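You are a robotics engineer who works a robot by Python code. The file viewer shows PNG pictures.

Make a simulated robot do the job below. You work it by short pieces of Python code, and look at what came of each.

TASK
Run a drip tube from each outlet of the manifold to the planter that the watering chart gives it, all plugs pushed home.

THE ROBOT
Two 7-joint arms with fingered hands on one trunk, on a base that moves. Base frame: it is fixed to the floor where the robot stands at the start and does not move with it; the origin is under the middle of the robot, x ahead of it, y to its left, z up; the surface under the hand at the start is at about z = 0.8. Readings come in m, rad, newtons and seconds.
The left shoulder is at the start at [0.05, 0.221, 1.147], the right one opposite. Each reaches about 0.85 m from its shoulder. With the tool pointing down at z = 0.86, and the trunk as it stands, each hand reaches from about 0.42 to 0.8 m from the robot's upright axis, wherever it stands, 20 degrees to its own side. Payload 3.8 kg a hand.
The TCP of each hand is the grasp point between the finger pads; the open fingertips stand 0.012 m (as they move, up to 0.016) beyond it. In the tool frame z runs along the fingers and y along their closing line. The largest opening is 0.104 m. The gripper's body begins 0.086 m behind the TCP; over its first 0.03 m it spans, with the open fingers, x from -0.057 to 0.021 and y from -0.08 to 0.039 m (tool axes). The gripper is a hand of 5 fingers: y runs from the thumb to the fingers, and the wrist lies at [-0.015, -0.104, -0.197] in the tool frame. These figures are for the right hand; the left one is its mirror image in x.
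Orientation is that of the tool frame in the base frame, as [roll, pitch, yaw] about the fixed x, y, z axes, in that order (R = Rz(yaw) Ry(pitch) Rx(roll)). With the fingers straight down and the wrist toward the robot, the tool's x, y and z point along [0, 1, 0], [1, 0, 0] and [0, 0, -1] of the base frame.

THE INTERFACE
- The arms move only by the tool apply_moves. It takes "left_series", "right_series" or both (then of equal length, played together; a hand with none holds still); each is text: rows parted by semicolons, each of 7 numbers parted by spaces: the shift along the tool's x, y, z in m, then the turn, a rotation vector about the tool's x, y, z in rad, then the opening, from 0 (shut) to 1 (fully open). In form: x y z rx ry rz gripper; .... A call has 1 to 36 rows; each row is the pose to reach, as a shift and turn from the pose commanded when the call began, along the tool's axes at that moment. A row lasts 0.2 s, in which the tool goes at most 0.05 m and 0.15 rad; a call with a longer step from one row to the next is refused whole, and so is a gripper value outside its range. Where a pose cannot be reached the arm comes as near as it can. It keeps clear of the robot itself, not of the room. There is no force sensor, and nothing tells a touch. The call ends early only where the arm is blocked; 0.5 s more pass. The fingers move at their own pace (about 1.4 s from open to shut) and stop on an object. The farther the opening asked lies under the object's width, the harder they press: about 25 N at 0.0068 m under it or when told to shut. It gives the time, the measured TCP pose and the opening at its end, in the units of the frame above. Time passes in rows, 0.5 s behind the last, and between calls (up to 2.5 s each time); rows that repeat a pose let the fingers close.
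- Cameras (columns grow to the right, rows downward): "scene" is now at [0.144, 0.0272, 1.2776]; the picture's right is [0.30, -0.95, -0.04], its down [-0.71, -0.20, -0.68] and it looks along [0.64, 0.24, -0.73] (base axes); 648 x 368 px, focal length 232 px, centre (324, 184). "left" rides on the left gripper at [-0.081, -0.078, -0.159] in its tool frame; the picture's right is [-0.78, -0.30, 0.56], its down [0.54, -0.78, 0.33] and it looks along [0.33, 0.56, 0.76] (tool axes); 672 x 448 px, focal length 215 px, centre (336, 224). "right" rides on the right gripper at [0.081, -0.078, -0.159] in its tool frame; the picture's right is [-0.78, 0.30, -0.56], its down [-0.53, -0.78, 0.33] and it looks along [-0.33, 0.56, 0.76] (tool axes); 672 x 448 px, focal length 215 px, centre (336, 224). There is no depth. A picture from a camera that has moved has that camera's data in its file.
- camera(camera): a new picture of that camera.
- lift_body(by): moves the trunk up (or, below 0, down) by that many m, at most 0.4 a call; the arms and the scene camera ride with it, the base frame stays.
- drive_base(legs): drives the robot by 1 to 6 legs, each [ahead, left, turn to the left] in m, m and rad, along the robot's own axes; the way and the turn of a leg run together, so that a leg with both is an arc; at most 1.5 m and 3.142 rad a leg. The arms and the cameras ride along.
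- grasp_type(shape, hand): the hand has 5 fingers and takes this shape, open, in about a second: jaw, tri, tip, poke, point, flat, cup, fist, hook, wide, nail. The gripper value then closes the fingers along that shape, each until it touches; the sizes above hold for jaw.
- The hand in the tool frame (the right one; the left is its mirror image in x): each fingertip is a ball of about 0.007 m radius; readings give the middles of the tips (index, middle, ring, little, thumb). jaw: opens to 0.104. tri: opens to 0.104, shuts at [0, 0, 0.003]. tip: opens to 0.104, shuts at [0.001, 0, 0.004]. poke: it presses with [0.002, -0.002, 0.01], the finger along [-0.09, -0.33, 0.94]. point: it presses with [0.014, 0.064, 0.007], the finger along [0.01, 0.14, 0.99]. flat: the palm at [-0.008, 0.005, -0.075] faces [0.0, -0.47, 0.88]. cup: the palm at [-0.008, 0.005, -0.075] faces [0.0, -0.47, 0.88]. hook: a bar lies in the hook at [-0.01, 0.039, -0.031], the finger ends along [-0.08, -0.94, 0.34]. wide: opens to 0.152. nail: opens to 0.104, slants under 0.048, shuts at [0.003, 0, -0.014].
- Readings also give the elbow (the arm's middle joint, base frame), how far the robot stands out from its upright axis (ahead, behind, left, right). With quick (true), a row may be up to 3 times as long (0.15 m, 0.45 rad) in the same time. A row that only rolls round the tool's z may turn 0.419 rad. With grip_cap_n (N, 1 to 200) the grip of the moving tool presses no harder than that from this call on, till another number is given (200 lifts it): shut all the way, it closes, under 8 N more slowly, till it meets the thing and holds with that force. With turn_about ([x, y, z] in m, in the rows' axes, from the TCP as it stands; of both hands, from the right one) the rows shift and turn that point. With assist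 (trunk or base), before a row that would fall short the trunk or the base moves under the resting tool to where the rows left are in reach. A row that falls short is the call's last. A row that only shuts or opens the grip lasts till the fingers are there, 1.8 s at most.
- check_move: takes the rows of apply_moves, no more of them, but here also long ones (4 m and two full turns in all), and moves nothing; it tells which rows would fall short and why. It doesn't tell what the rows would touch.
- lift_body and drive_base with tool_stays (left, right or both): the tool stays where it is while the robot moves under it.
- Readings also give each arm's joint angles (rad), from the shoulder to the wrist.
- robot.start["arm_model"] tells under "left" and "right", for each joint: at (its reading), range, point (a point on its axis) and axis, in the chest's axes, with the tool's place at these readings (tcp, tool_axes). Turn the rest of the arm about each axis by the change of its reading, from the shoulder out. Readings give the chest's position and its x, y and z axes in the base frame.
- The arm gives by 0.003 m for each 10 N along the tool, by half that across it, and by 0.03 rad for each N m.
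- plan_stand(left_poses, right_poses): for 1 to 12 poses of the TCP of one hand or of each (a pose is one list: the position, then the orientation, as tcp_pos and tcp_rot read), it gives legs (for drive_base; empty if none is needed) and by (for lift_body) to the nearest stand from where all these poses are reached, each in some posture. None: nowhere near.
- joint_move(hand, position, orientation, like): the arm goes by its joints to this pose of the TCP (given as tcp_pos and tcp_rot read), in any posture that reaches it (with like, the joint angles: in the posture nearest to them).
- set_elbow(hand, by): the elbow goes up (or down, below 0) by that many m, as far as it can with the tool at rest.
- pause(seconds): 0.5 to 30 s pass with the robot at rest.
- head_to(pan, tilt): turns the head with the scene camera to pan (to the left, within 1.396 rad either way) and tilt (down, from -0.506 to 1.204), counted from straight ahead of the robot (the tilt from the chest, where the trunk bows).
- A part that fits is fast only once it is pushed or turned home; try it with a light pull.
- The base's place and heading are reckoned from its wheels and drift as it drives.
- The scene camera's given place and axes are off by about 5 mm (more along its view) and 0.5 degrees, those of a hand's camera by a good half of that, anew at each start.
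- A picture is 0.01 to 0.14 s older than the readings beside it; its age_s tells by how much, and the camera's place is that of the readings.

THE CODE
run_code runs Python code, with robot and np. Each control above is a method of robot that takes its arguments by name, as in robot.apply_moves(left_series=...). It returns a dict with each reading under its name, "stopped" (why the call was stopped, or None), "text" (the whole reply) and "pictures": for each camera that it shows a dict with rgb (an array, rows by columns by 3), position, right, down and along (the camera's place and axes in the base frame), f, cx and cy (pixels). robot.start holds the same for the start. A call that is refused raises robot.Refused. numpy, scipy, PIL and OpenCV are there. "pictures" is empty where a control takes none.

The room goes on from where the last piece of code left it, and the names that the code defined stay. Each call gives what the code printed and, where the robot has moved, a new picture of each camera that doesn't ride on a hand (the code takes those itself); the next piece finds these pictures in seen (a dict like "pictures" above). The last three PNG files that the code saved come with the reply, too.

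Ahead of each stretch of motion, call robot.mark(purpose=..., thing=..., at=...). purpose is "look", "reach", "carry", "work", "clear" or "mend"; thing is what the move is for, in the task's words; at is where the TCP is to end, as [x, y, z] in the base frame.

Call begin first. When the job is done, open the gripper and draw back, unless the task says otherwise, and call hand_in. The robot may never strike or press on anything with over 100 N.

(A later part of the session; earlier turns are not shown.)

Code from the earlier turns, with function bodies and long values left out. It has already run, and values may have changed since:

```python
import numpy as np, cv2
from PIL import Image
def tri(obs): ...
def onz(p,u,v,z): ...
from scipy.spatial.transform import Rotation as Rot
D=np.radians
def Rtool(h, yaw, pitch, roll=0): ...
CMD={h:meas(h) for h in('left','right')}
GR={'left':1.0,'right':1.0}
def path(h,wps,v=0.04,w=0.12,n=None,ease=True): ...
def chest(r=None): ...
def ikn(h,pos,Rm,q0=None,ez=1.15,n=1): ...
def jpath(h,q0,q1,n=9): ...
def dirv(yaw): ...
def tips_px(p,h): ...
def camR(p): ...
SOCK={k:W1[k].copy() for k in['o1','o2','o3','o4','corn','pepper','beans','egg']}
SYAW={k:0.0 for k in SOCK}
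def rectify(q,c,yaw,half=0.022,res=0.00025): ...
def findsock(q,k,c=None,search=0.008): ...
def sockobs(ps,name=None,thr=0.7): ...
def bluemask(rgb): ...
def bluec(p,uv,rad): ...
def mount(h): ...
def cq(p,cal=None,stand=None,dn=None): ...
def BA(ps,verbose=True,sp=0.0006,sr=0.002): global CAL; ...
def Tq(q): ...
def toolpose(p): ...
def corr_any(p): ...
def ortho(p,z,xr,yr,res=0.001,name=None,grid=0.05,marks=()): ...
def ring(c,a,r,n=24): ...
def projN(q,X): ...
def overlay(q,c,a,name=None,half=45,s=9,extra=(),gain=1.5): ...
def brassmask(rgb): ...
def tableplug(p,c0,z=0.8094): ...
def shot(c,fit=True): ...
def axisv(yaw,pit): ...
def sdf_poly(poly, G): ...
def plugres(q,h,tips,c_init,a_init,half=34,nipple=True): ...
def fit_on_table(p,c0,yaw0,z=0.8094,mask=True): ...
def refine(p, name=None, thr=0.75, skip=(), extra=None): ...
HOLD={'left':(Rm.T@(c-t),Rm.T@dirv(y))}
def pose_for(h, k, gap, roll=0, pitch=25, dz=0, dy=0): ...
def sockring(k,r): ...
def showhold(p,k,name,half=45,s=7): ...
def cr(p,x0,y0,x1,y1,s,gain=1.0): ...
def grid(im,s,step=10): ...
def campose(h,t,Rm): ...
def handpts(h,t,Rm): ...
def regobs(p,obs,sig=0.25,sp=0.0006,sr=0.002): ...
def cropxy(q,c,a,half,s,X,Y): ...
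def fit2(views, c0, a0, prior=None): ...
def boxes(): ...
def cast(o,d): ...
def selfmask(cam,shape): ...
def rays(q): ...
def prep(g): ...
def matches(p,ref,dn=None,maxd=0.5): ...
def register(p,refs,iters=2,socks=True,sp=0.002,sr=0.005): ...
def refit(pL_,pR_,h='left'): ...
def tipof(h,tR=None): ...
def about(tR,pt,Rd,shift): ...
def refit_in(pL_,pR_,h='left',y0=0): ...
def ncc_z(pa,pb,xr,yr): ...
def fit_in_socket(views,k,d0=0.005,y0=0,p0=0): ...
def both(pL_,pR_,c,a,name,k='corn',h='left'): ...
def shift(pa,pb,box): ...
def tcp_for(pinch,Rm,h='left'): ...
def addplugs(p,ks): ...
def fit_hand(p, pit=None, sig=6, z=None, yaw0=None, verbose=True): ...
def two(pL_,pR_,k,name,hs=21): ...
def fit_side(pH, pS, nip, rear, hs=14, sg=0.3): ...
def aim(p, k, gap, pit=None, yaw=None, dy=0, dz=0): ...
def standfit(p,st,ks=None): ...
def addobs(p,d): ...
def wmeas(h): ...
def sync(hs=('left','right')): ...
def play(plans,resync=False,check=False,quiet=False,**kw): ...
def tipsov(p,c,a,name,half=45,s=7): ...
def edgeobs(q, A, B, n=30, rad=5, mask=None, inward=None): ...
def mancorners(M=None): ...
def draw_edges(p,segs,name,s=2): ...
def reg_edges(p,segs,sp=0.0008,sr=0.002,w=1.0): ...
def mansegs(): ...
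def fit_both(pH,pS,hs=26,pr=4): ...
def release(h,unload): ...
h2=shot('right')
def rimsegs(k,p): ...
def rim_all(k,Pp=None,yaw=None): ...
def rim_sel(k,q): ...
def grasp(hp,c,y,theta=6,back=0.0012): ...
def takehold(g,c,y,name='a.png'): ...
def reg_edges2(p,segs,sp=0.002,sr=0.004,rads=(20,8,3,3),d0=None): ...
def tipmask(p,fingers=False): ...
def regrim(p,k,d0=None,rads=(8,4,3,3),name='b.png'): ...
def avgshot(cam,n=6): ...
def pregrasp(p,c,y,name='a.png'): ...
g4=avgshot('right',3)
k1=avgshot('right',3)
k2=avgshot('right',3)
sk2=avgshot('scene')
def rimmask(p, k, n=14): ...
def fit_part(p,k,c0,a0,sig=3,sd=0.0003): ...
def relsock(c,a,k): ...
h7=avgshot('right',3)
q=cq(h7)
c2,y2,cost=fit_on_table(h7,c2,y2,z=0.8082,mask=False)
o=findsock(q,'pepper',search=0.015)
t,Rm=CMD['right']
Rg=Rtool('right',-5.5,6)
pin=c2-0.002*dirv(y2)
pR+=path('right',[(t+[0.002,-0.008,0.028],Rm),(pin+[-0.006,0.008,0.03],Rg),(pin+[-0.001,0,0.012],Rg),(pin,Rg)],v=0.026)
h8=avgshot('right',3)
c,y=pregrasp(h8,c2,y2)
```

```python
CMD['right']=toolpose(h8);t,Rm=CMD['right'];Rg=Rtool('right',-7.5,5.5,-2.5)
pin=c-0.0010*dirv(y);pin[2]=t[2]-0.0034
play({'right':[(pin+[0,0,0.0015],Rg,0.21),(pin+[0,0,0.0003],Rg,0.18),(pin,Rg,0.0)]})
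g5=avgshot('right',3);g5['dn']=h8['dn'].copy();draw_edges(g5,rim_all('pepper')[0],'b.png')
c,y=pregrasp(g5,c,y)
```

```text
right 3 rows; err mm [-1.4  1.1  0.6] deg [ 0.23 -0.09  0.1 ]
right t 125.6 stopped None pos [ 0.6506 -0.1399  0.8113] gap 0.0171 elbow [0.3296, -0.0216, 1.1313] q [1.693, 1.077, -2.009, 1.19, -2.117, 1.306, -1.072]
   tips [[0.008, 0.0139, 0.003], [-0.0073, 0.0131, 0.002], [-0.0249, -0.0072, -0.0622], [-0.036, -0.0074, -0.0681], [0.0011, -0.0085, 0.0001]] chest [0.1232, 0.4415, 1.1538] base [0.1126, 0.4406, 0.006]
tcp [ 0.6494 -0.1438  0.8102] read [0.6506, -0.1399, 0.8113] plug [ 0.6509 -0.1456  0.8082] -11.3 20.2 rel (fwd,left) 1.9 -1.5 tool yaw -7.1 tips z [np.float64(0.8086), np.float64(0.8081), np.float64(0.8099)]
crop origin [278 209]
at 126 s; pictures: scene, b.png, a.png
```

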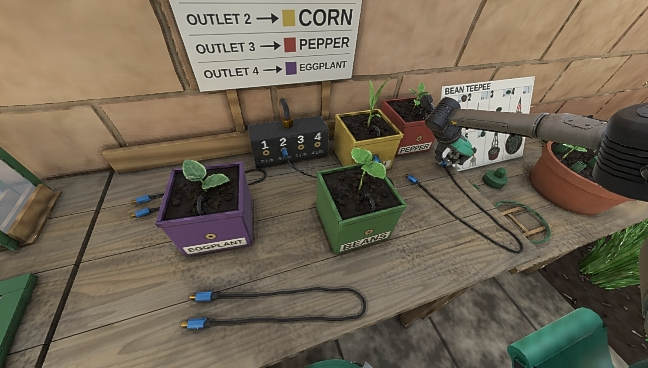

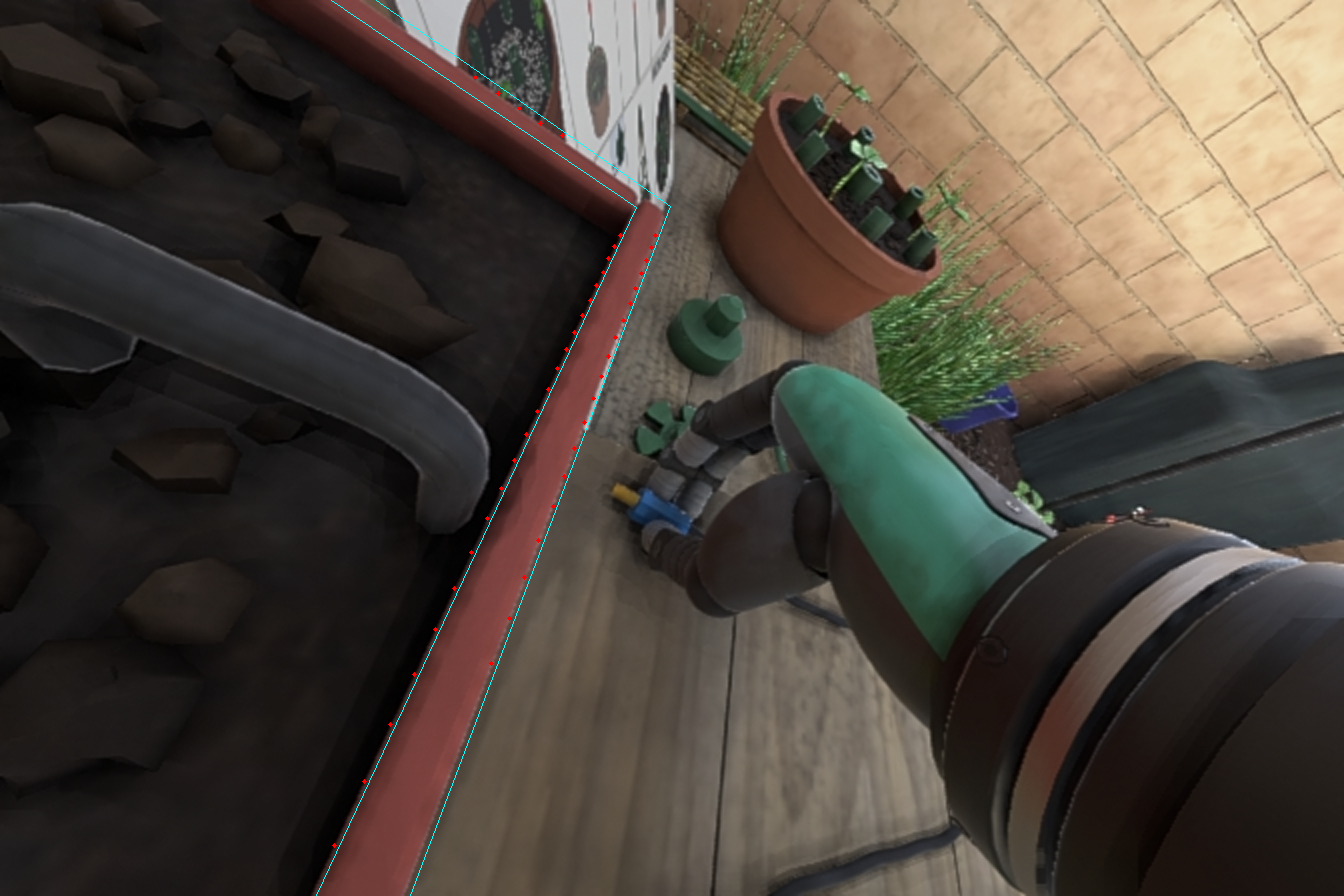

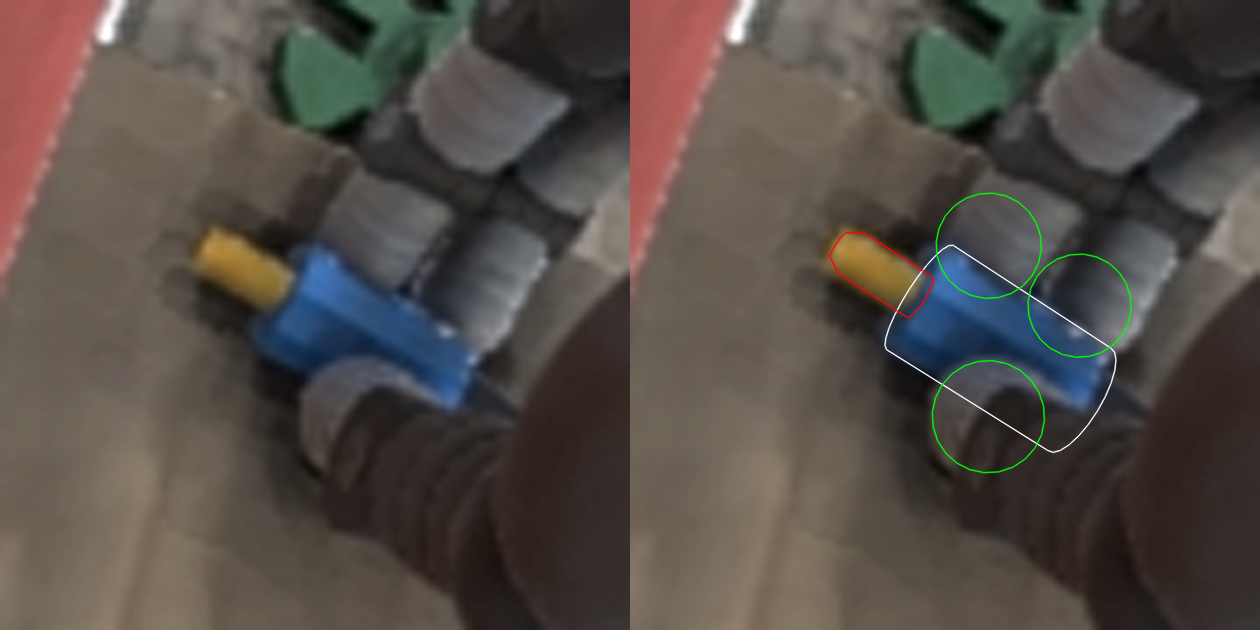

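```python
g5['dn']=g5['dn'].copy();g5['dn'][:3]+=g5['_R'].T@np.array([0,0,0.0014]);c,y=pregrasp(g5,c,y)
t,Rm=toolpose(g5);HOLD['right']=(Rm.T@(c+[0,0,0.0003]-t)+[0,-0.001,0.0012],Rm.T@dirv(y+2));CMD['right']=(t-[0,0,0.0008],Rm);print(HOLD['right'])
tt,RR=pose_for('right','pepper',0.016,roll=20,pitch=6)
robot.mark(purpose='carry',thing='plug of the pepper tube to the pepper planter',at=tt.round(3).tolist())
pR=[(t+[0,0,0.002],Rm,0.0),(t+[0,0,0.006],Rm,0.0)];CM=CMD['right'];CMD['right']=pR[-1][:2]
pR+=path('right',[(t+[-0.002,0.008,0.035],Rtool('right',-5,6,6)),(tt+[-0.014,-0.012,0.001],RR),(tt,RR)],v=0.022,w=0.09);CMD['right']=CM
play({'right':pR},check=True)
k1=avgshot('right',3);regrim(k1,'pepper',d0=g4['dn'],rads=(10,5,3,3));sk1=avgshot('scene');refine(sk1,skip=('pepper',))
fit_hand(k1,sig=1);two(k1,sk1,'pepper','a.png',hs=14)
```

```text
tcp [ 0.6494 -0.1438  0.8116] read [0.6506, -0.1399, 0.8113] plug [ 0.6504 -0.1464  0.8082] -11.1 20.1 rel (fwd,left) 1.5 -2.4 tool yaw -7.1 tips z [np.float64(0.81), np.float64(0.8095), np.float64(0.8113)]
crop origin [278 209]
(array([0.00101228, 0.00131601, 0.00455165]), array([0.99461455, 0.03001777, 0.09920098]))
right 10 rows; err mm [-0.4 -1.5 -3.9] deg [-0.07  0.27 -0.32]
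right t 127.9 stopped None pos [ 0.6769 -0.0783  0.8643] gap 0.0157 elbow [0.3196, -0.0286, 1.1503] q [1.765, 1.134, -1.847, 1.183, -1.775, 1.306, -1.408]
   tips [[0.008, 0.0139, 0.003], [-0.0073, 0.0131, 0.002], [-0.0246, -0.0052, -0.0648], [-0.0365, -0.005, -0.0713], [0.0014, -0.0089, 0.001]] chest [0.126, 0.442, 1.153] base [0.1126, 0.4406, 0.006]
10 edges 154 med 0.18 dn [ 0.9  0.8 -0.3  1.8  1.5 -0.1]
5 edges 154 med 0.17 dn [ 0.9  0.8 -0.3  1.8  1.4  0.6]
3 edges 150 med 0.16 dn [ 0.9  0.8 -0.4  1.6  1.6  0.4]
3 edges 150 med 0.16 dn [ 0.9  0.8 -0.4  1.8  1.6  0.4]
reg ['o1', 'o3', 'o4', 'beans', 'egg'] dn [ 0.  -0.1  0.2  0.3 -0.3 -0.9] res px [-0.    0.12 -0.08  0.03 -0.06 -0.03  0.03 -0.05  0.07 -0.06]
hold [0.0009 0.002  0.0042] [0.994 0.05  0.096] cost 16.3
tip rel socket mm: along -16.8 left -0.7 up -1.3 yaw -1.4 pitch -0.4
at 128 s; pictures: scene, b.png, a.png
```

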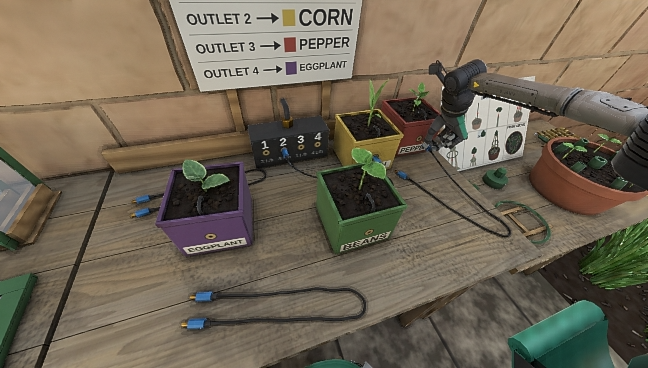

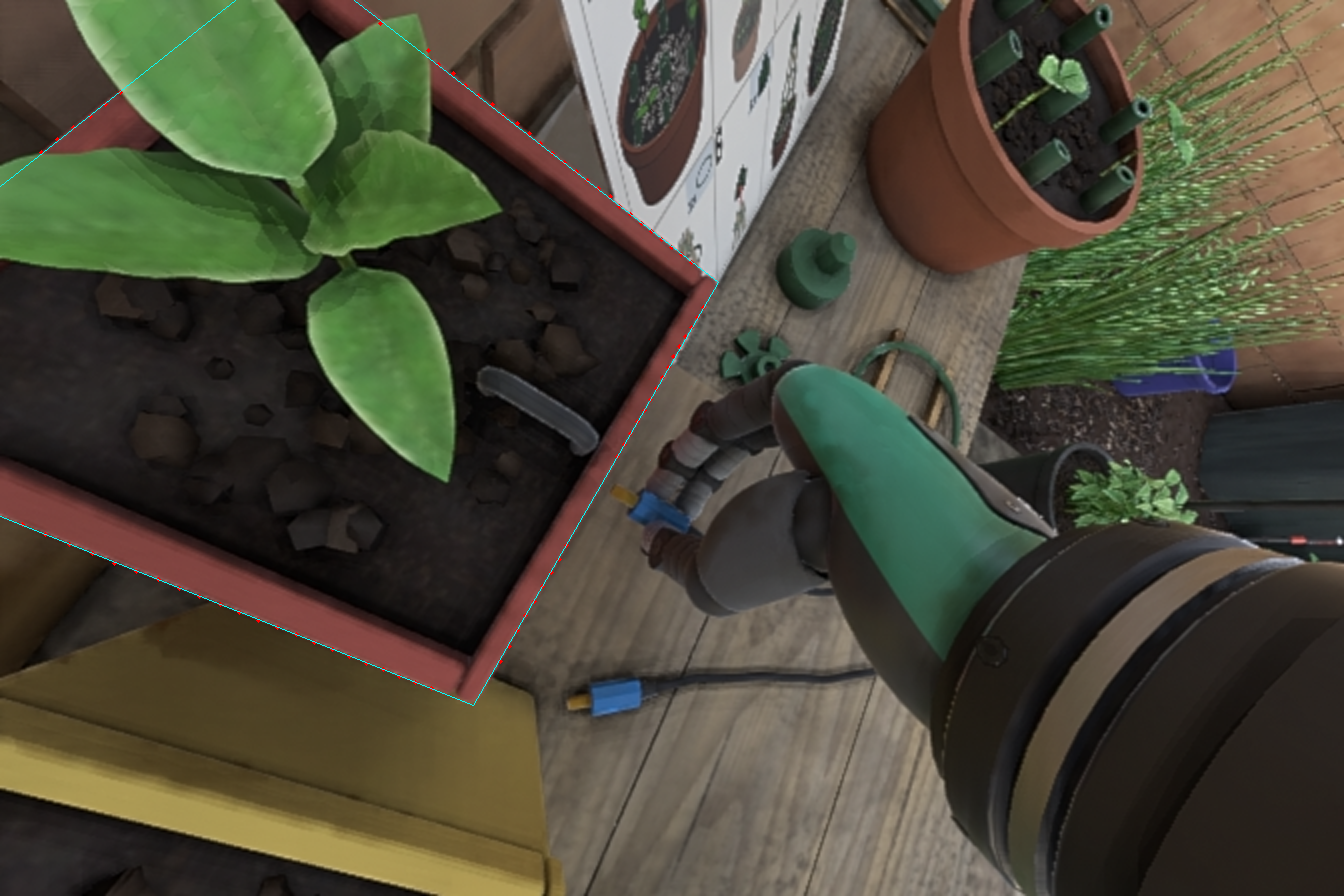

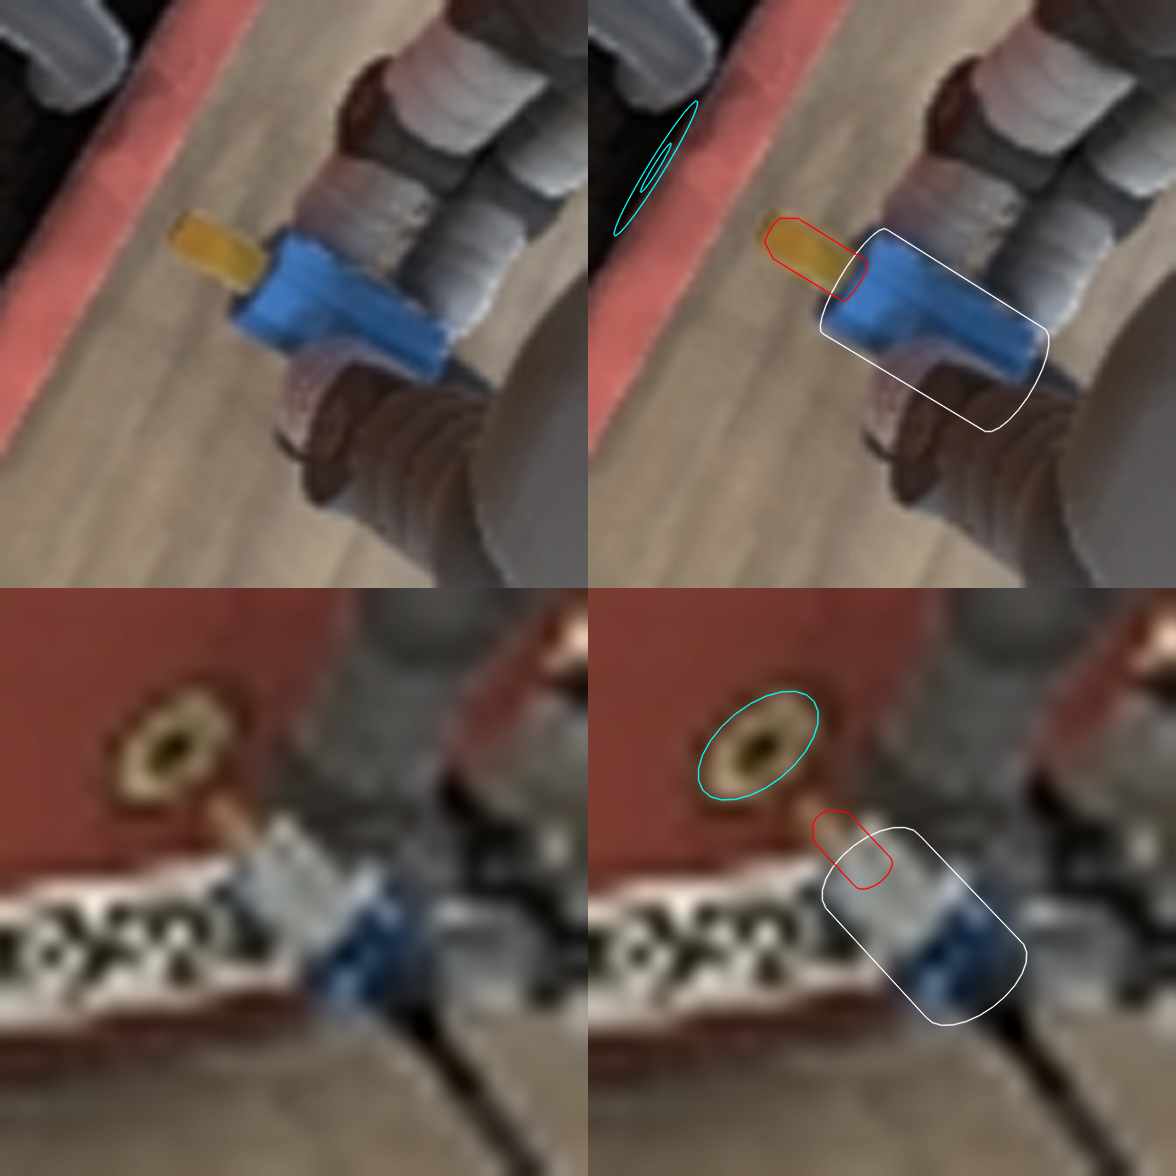

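```python
H0=HOLD['right'];fit_both(k1,sk1,hs=9,pr=2);showhold(k1,'pepper',None);H1=HOLD['right']
ray_t=H0[0]-np.array([0.081,-0.078,-0.159]);ray_t/=np.linalg.norm(ray_t);HOLD['right']=(H0[0]-0.0005*ray_t,H0[1]);showhold(k1,'pepper',None)
CMD['right']=toolpose(k1)
tt,RR=aim(k1,'pepper',0.003,0.3,0.0)
robot.mark(purpose='work',thing='plug into the pepper planter socket',at=(tt+[0.016,0,0]).round(3).tolist())
play({'right':path('right',[(tt,RR)],v=0.006)},check=True)
k2=avgshot('right',3);regrim(k2,'pepper',d0=k1['dn']);sk2=avgshot('scene');sk2['dn']=sk1['dn'].copy();refine(sk2,skip=('pepper',))
two(k2,sk2,'pepper','a.png',hs=14)
```

```text
hold [0.001  0.0018 0.0039] [0.993 0.051 0.104] cost 17.6
tip rel socket mm: along -16.7 left -0.7 up -1.1 yaw -1.3 pitch -0.9
tip rel socket mm: along -16.7 left -0.7 up -0.8 yaw -1.4 pitch -0.4
right 5 rows; err mm [-0.3 -2.7 -1.2] deg [ 0.05  0.07 -0.11]
right t 129.2 stopped None pos [ 0.6899 -0.0792  0.8663] gap 0.0157 elbow [0.3272, -0.0252, 1.1459] q [1.752, 1.093, -1.838, 1.121, -1.768, 1.283, -1.449]
   tips [[0.008, 0.0139, 0.003], [-0.0073, 0.0131, 0.002], [-0.0246, -0.0052, -0.0648], [-0.0365, -0.005, -0.0713], [0.0014, -0.0089, 0.001]] chest [0.1258, 0.4418, 1.153] base [0.1126, 0.4406, 0.006]
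8 edges 165 med 0.19 dn [ 0.5  1.7 -2.2  2.6  3.2  0. ]
4 edges 163 med 0.19 dn [ 0.7  1.7 -2.2  2.5  2.6  0.2]
3 edges 160 med 0.19 dn [ 0.8  1.6 -2.2  1.8  2.2  0.1]
3 edges 159 med 0.18 dn [ 0.7  1.7 -2.2  2.   2.3  0.1]
reg ['o1', 'o3', 'o4', 'beans', 'egg'] dn [ 0.  -0.1  0.2  0.1 -0.1 -1.1] res px [-0.01  0.16 -0.04  0.03 -0.12 -0.03  0.05 -0.06  0.07 -0.08]
tip rel socket mm: along -3.0 left -0.6 up 0.8 yaw -0.0 pitch 0.3
at 129 s; pictures: scene, b.png, a.png
```

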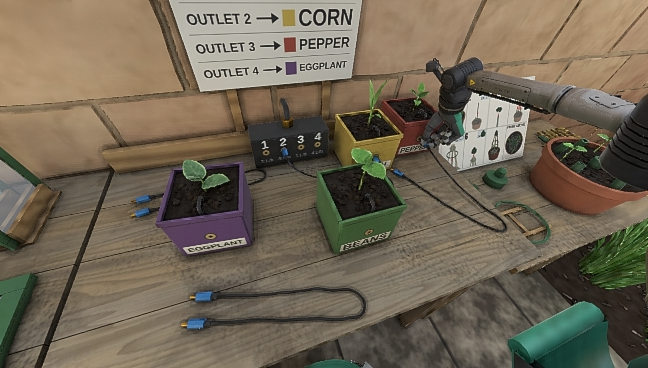

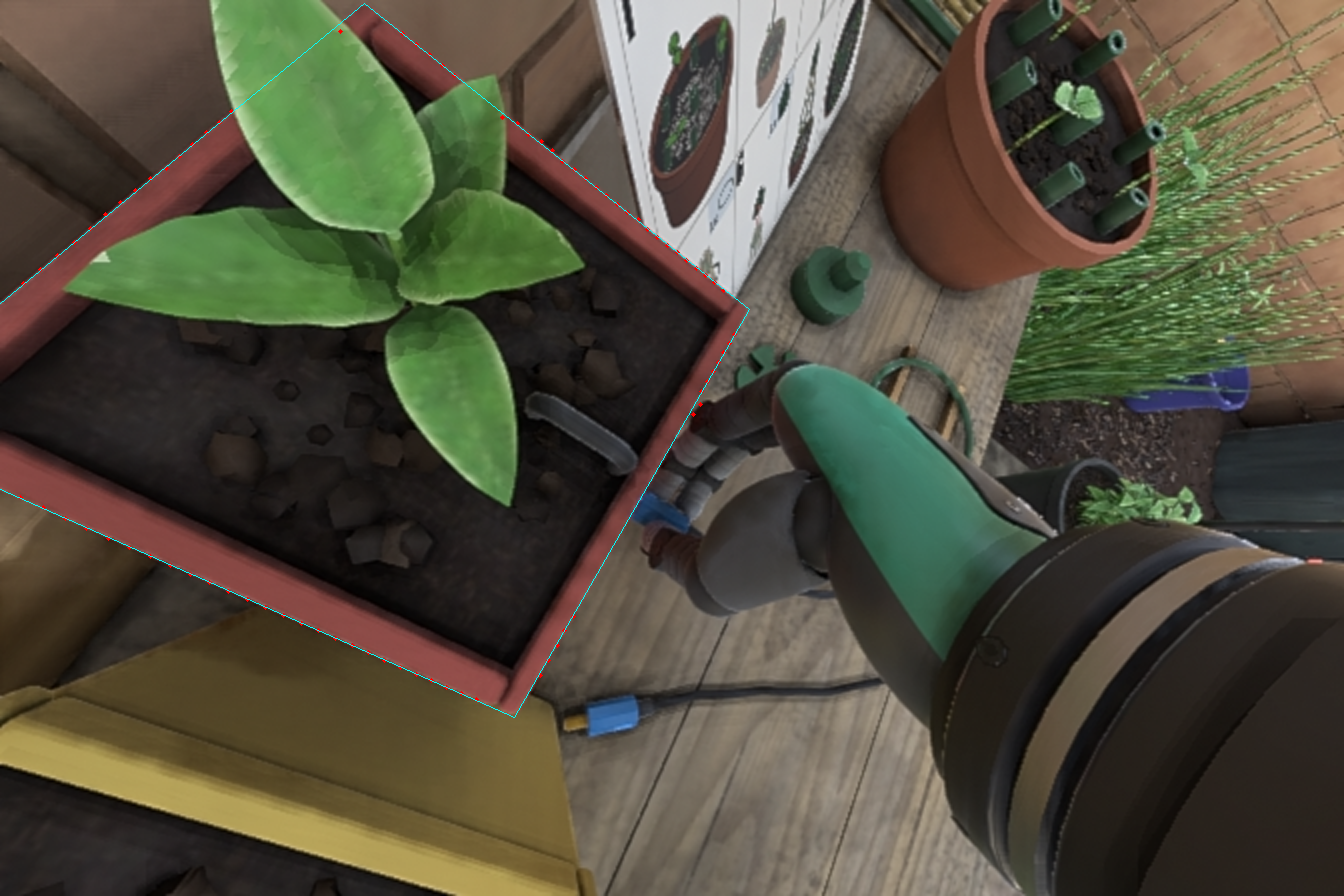

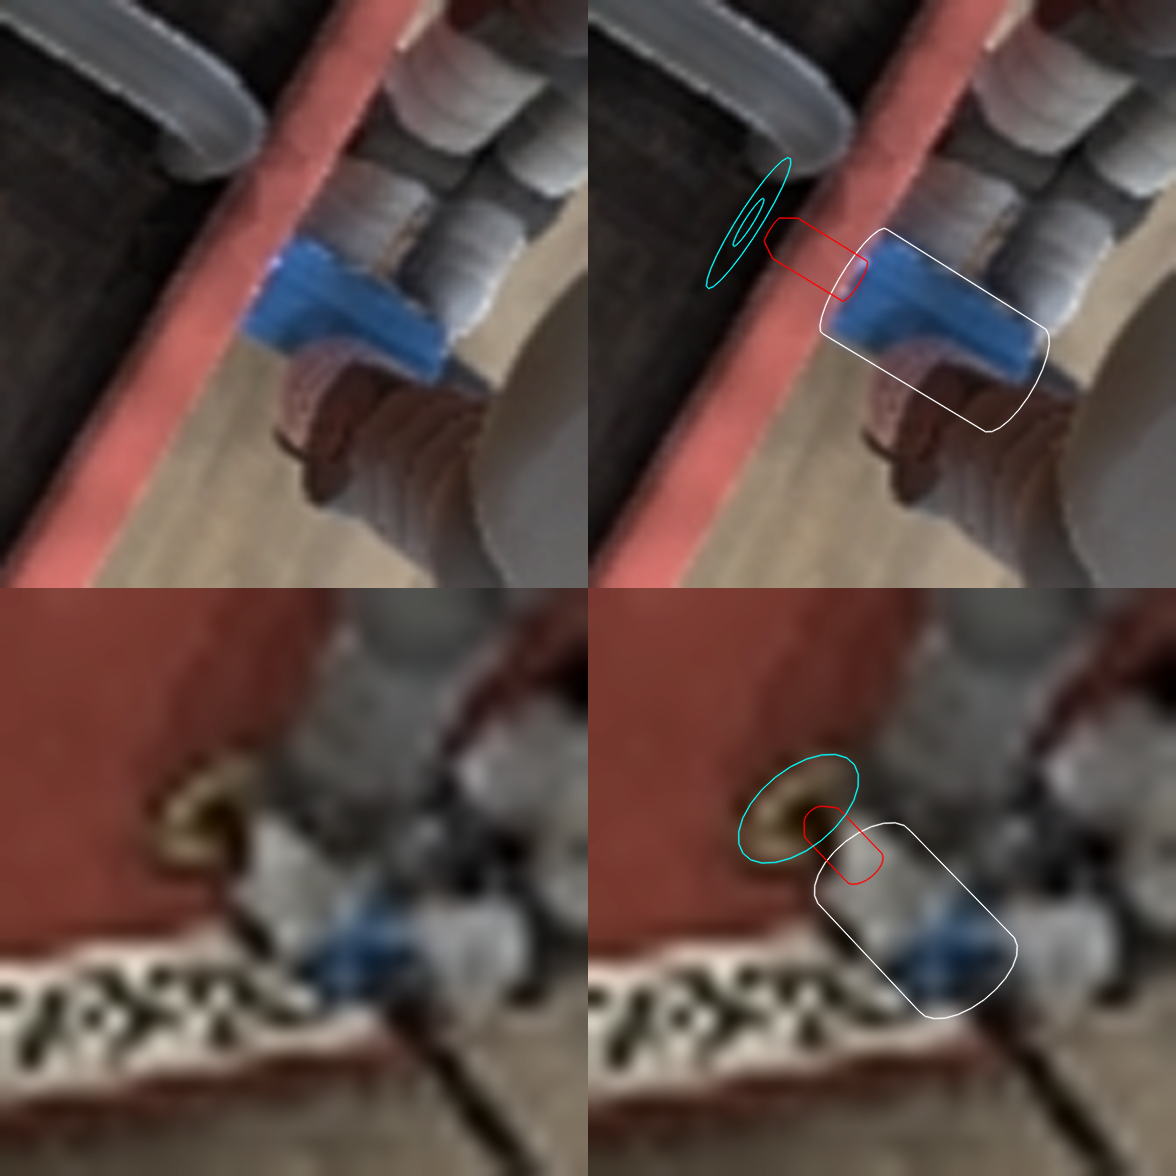

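```python
CMD['right']=toolpose(k2);t,Rm=CMD['right'];n=dirv(SYAW['pepper']);cor=np.array([0,0.0005,-0.0004])
play({'right':[(t+cor+n*d,Rm,0.0) for d in (0.001,0.0027,0.0045)]})
def look(k,d0,prev,name='a.png'):
    p=shot('right');p=shot('right');regrim(p,k,d0=d0);s=avgshot('scene');refine(s,skip=(k,));two(p,s,k,name,hs=14)
    Image.fromarray(np.hstack([cr(a,305,230,355,280,12,1.6) for a in (prev,p)])).save('c.png');return p,s
k3,sk3=look('pepper',k2['dn'],k2)
```

```text
right 3 rows; err mm [-1.  -1.3 -0. ] deg [ 0.35  0.13 -0.15]
right t 130.1 stopped None pos [ 0.6937 -0.0779  0.8678] gap 0.0157 elbow [0.3309, -0.0219, 1.1468] q [1.749, 1.072, -1.834, 1.087, -1.761, 1.285, -1.459]
   tips [[0.0081, 0.0128, 0.0034], [-0.0073, 0.0131, 0.002], [-0.0246, -0.0052, -0.0648], [-0.0365, -0.005, -0.0713], [0.0011, -0.0102, 0.0016]] chest [0.1241, 0.4404, 1.1529] base [0.1126, 0.4406, 0.004]
8 edges 170 med 0.21 dn [ 0.3  1.8 -0.7  3.6  1.6 -1.8]
4 edges 165 med 0.19 dn [ 0.4  1.8 -0.7  3.3  1.3 -1.5]
3 edges 165 med 0.20 dn [ 0.3  1.7 -0.7  3.   1.3 -1.7]
3 edges 165 med 0.20 dn [ 0.3  1.7 -0.7  3.   1.3 -1.7]
reg ['o1', 'o3', 'o4', 'beans', 'egg'] dn [-0.  -0.1  0.2  0.2 -0.3 -0.7] res px [-0.    0.12 -0.08  0.01 -0.07 -0.04  0.01 -0.02  0.09 -0.06]
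tip rel socket mm: along 1.3 left -0.8 up 1.3 yaw -0.1 pitch 0.3
at 130 s; pictures: scene, b.png, a.png, c.png
```

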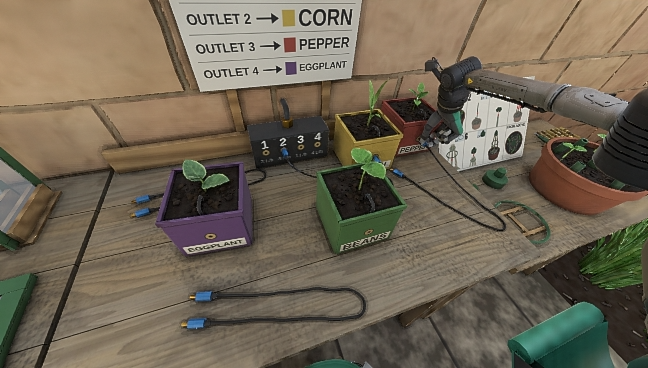

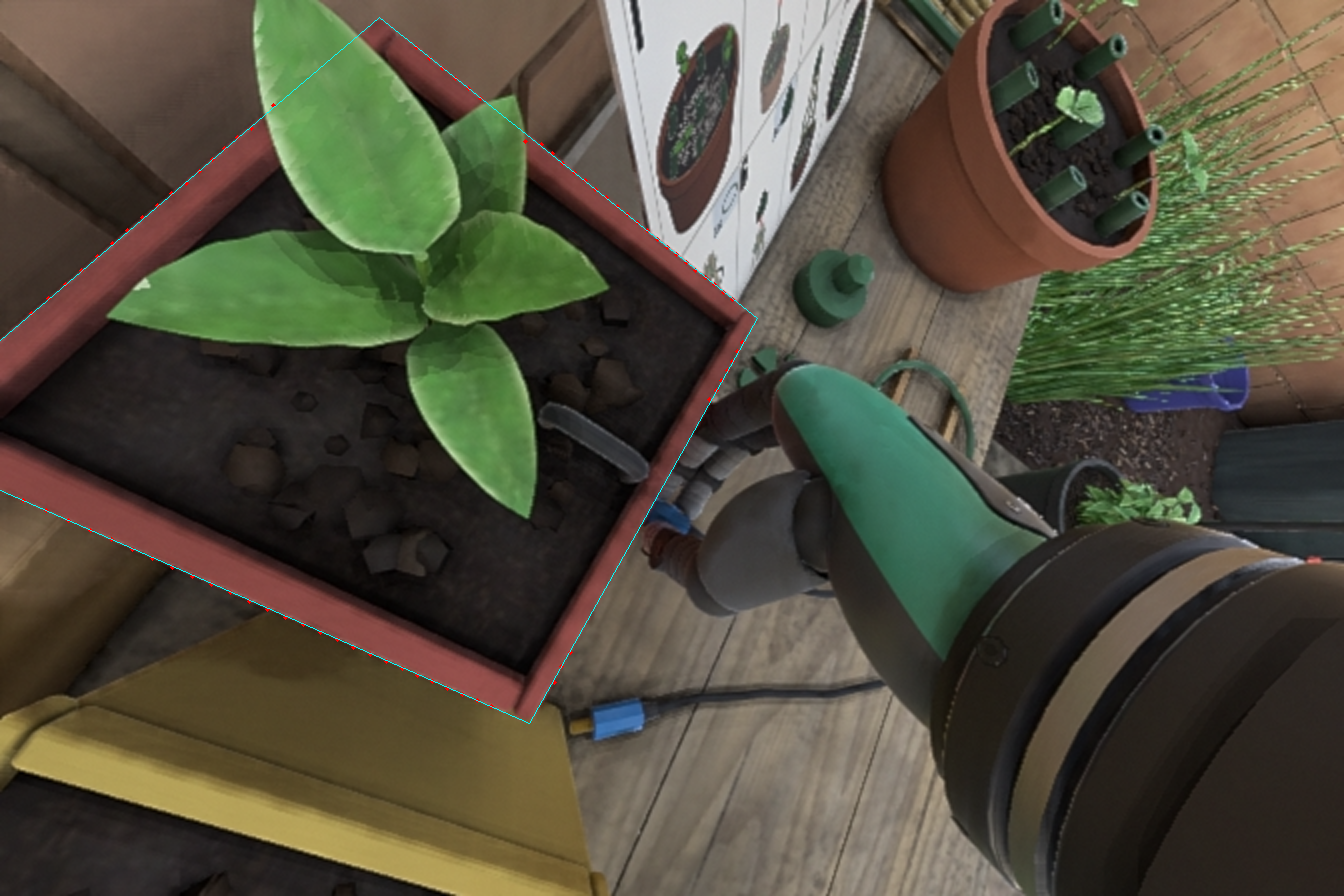

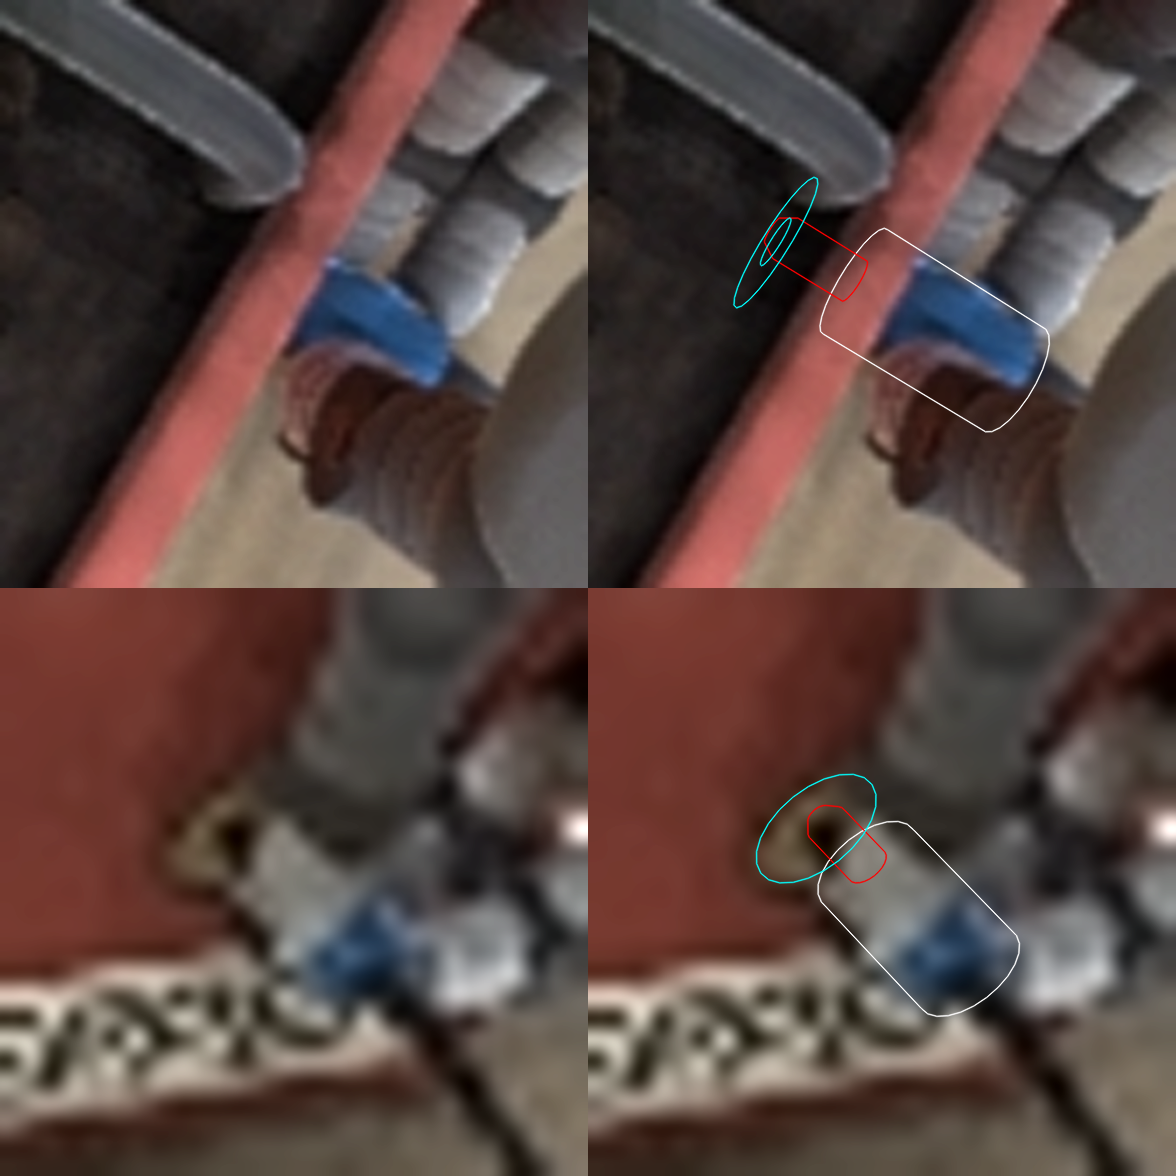

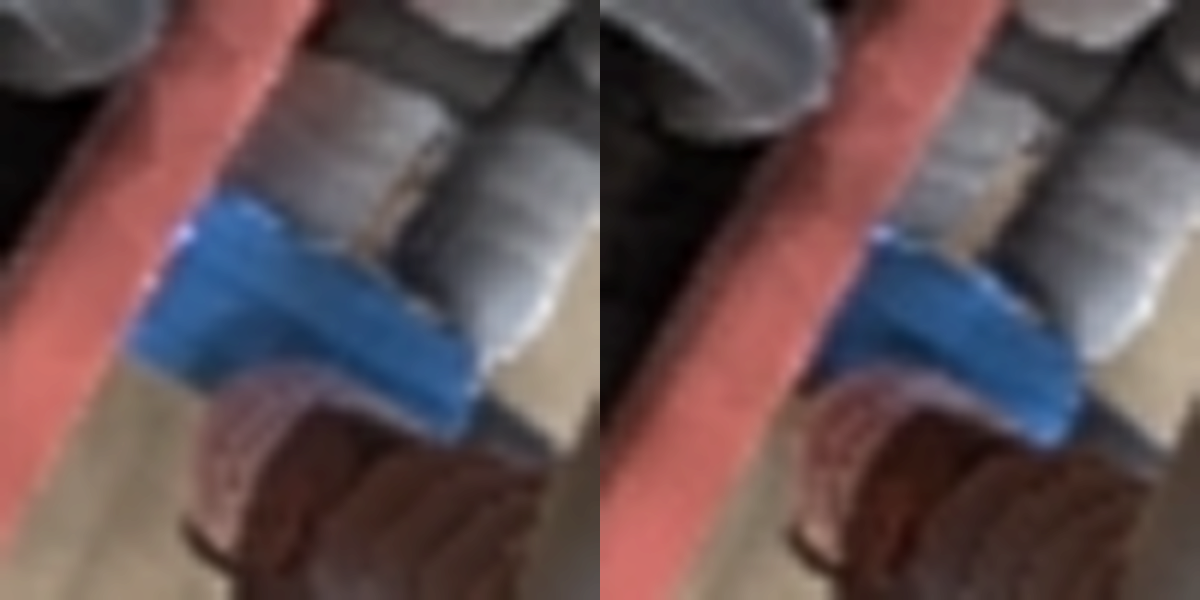

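```python
CMD['right']=toolpose(k3);t,Rm=CMD['right'];cor=np.array([0,0.0007,-0.0010])
play({'right':[(t+cor+n*d,Rm,0.0) for d in (0.001,0.0025,0.004)]})
k4,sk4=look('pepper',k3['dn'],k3)
```

```text
right 3 rows; err mm [-1.5 -0.9 -0.2] deg [ 0.34  0.24 -0.21]
right t 131.0 stopped None pos [ 0.6971 -0.0776  0.8676] gap 0.0157 elbow [0.3362, -0.0154, 1.1454] q [1.742, 1.051, -1.833, 1.059, -1.756, 1.283, -1.466]
   tips [[0.0081, 0.0128, 0.0034], [-0.0073, 0.0131, 0.002], [-0.0246, -0.0052, -0.0648], [-0.0365, -0.005, -0.0713], [0.0006, -0.009, 0.0005]] chest [0.1237, 0.4404, 1.1529] base [0.1126, 0.4406, 0.004]
8 edges 166 med 0.19 dn [ 0.3  1.2 -1.2  3.   1.8 -1.4]
4 edges 165 med 0.22 dn [ 0.3  1.4 -1.2  4.   1.9 -0.9]
3 edges 165 med 0.22 dn [ 0.3  1.4 -1.2  4.   1.9 -0.9]
3 edges 165 med 0.22 dn [ 0.3  1.4 -1.2  4.   1.9 -0.9]
reg ['o1', 'o3', 'o4', 'beans', 'egg'] dn [-0.  -0.1  0.2  0.  -0.3 -0.7] res px [ 0.    0.15 -0.08  0.04 -0.07 -0.02  0.02 -0.05  0.08 -0.1 ]
tip rel socket mm: along 5.2 left -0.7 up 0.6 yaw -0.1 pitch 0.3
at 131 s; pictures: scene, b.png, a.png, c.png
```

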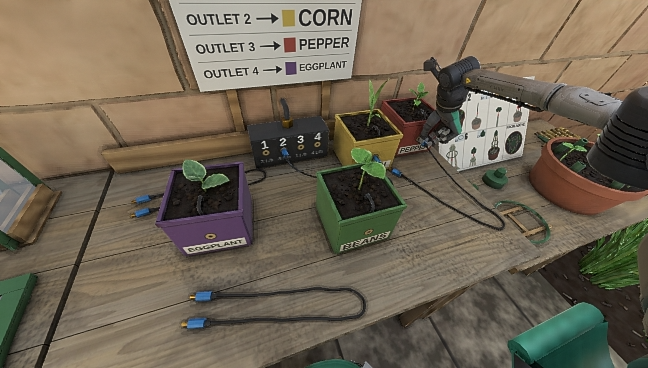

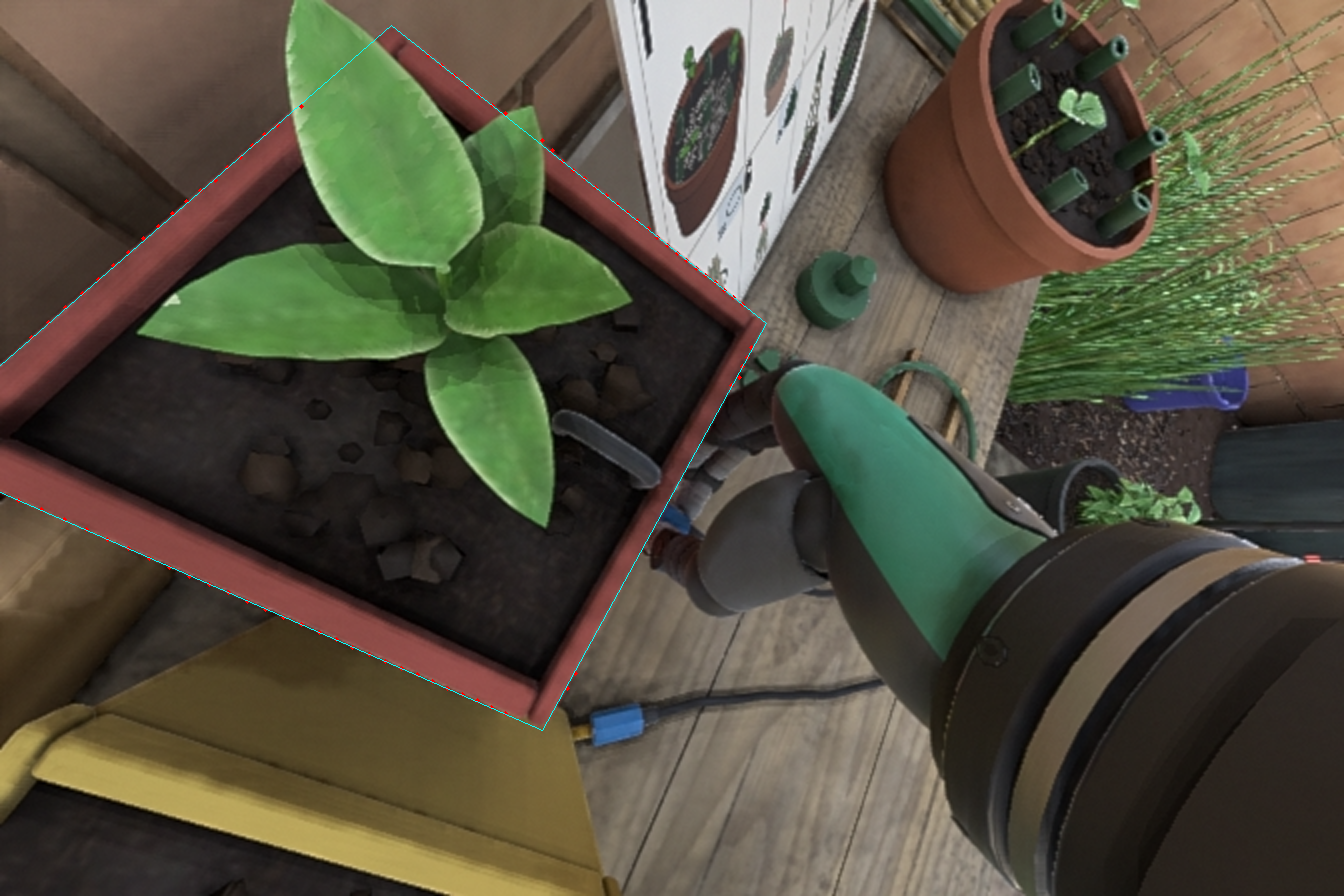

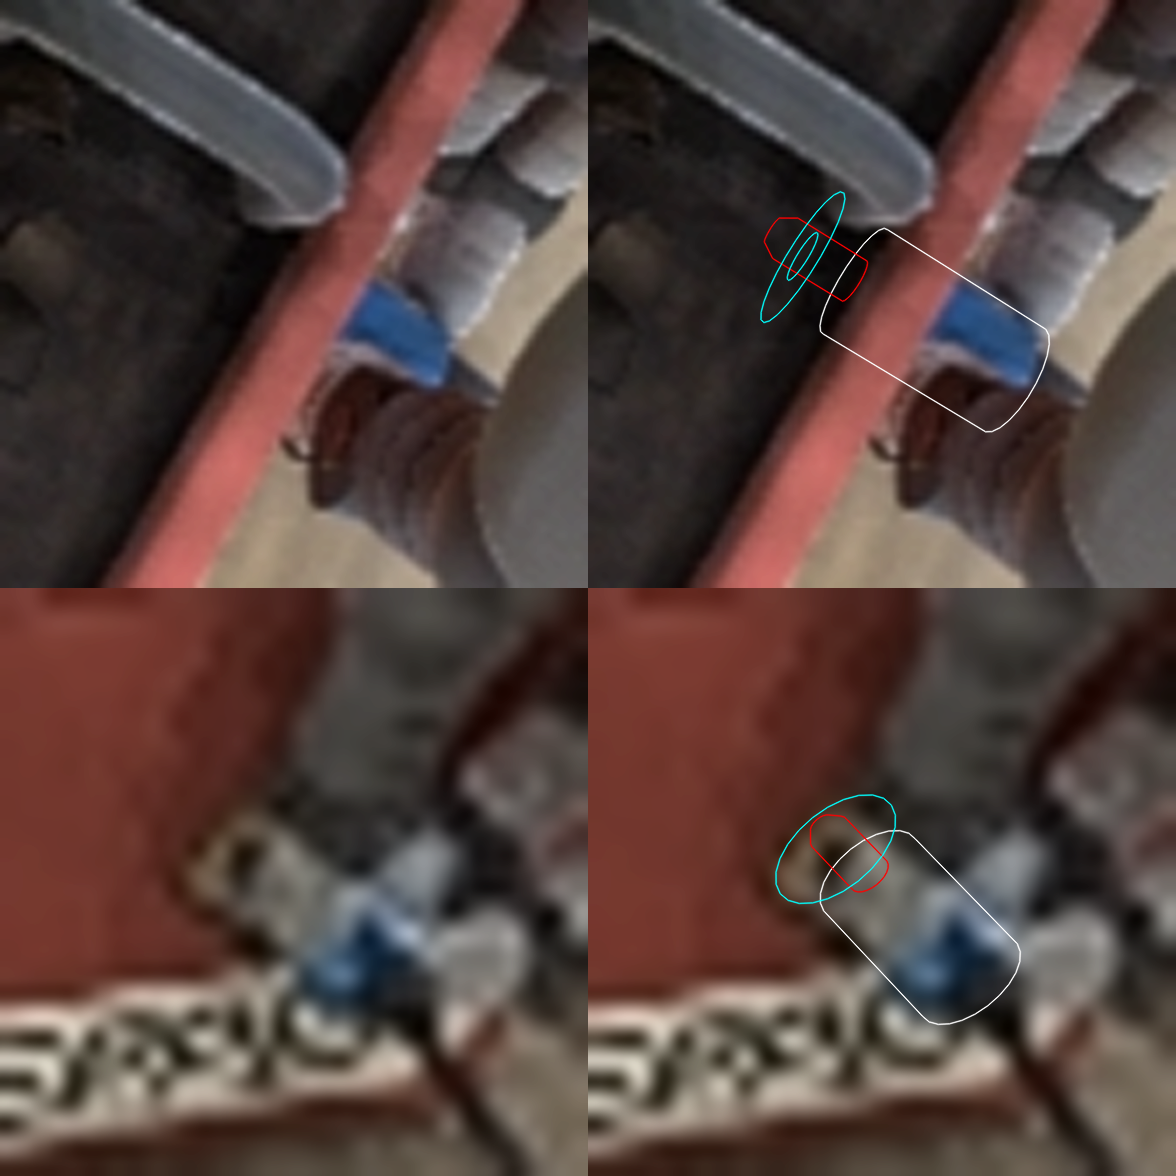

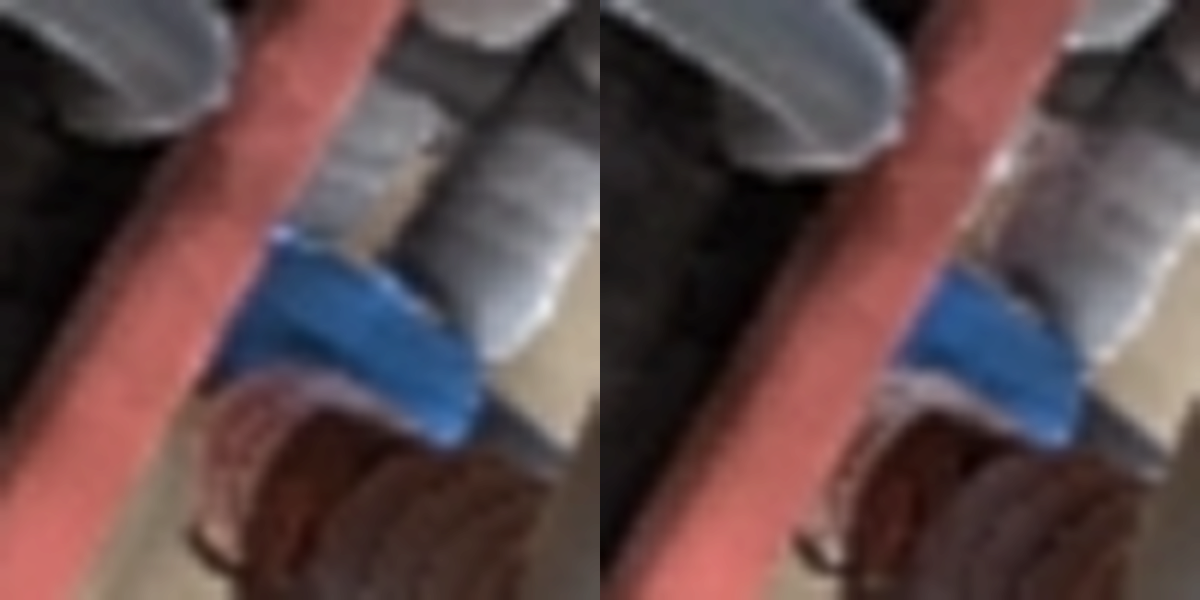

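```python
CMD['right']=toolpose(k4);P0=CMD['right'];pc=P0[0]+P0[1]@HOLD['right'][0];cor=np.array([0,0.0004,-0.0004])
def lean(P0,pc,deg,k,shift):
    ax=np.cross([0,0,1],dirv(SYAW[k]));return about(P0,pc,Rot.from_rotvec(-ax*D(deg)).as_matrix(),shift)
play({'right':[(*lean(P0,pc,a,'pepper',cor+n*d),0.0) for d,a in ((0.0015,0.7),(0.0035,1.6),(0.0055,2.5))]})
k5,sk5=look('pepper',k4['dn'],k4)
```

```text
right 3 rows; err mm [-3.7 -1.7 -1.2] deg [ 0.65  0.17 -0.17]
right t 131.8 stopped None pos [ 0.7    -0.0787  0.8665] gap 0.0157 elbow [0.3301, -0.0184, 1.145] q [1.737, 1.075, -1.827, 1.091, -1.768, 1.241, -1.44]
   tips [[0.0081, 0.0128, 0.0034], [-0.0073, 0.0131, 0.002], [-0.0246, -0.0052, -0.0648], [-0.0365, -0.005, -0.0713], [-0.0006, -0.0108, 0.0019]] chest [0.1227, 0.4421, 1.1537] base [0.1125, 0.4407, 0.004]
8 edges 144 med 0.19 dn [ 2.6  2.1 -0.4  1.9 -0.5 -4.1]
4 edges 167 med 0.16 dn [ 2.6  2.4 -0.3  2.4  1.6 -4.4]
3 edges 165 med 0.16 dn [ 2.6  2.4 -0.3  2.5  1.6 -4.3]
3 edges 165 med 0.17 dn [ 2.6  2.4 -0.3  2.6  1.7 -4.3]
reg ['o1', 'o3', 'o4', 'beans', 'egg'] dn [ 0.  -0.1  0.2  0.2 -0.3 -0.7] res px [-0.01  0.1  -0.08 -0.   -0.07  0.01  0.02 -0.03  0.09 -0.07]
tip rel socket mm: along 6.3 left -1.0 up 1.0 yaw -0.2 pitch 2.5
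at 132 s; pictures: scene, b.png, a.png, c.png
```

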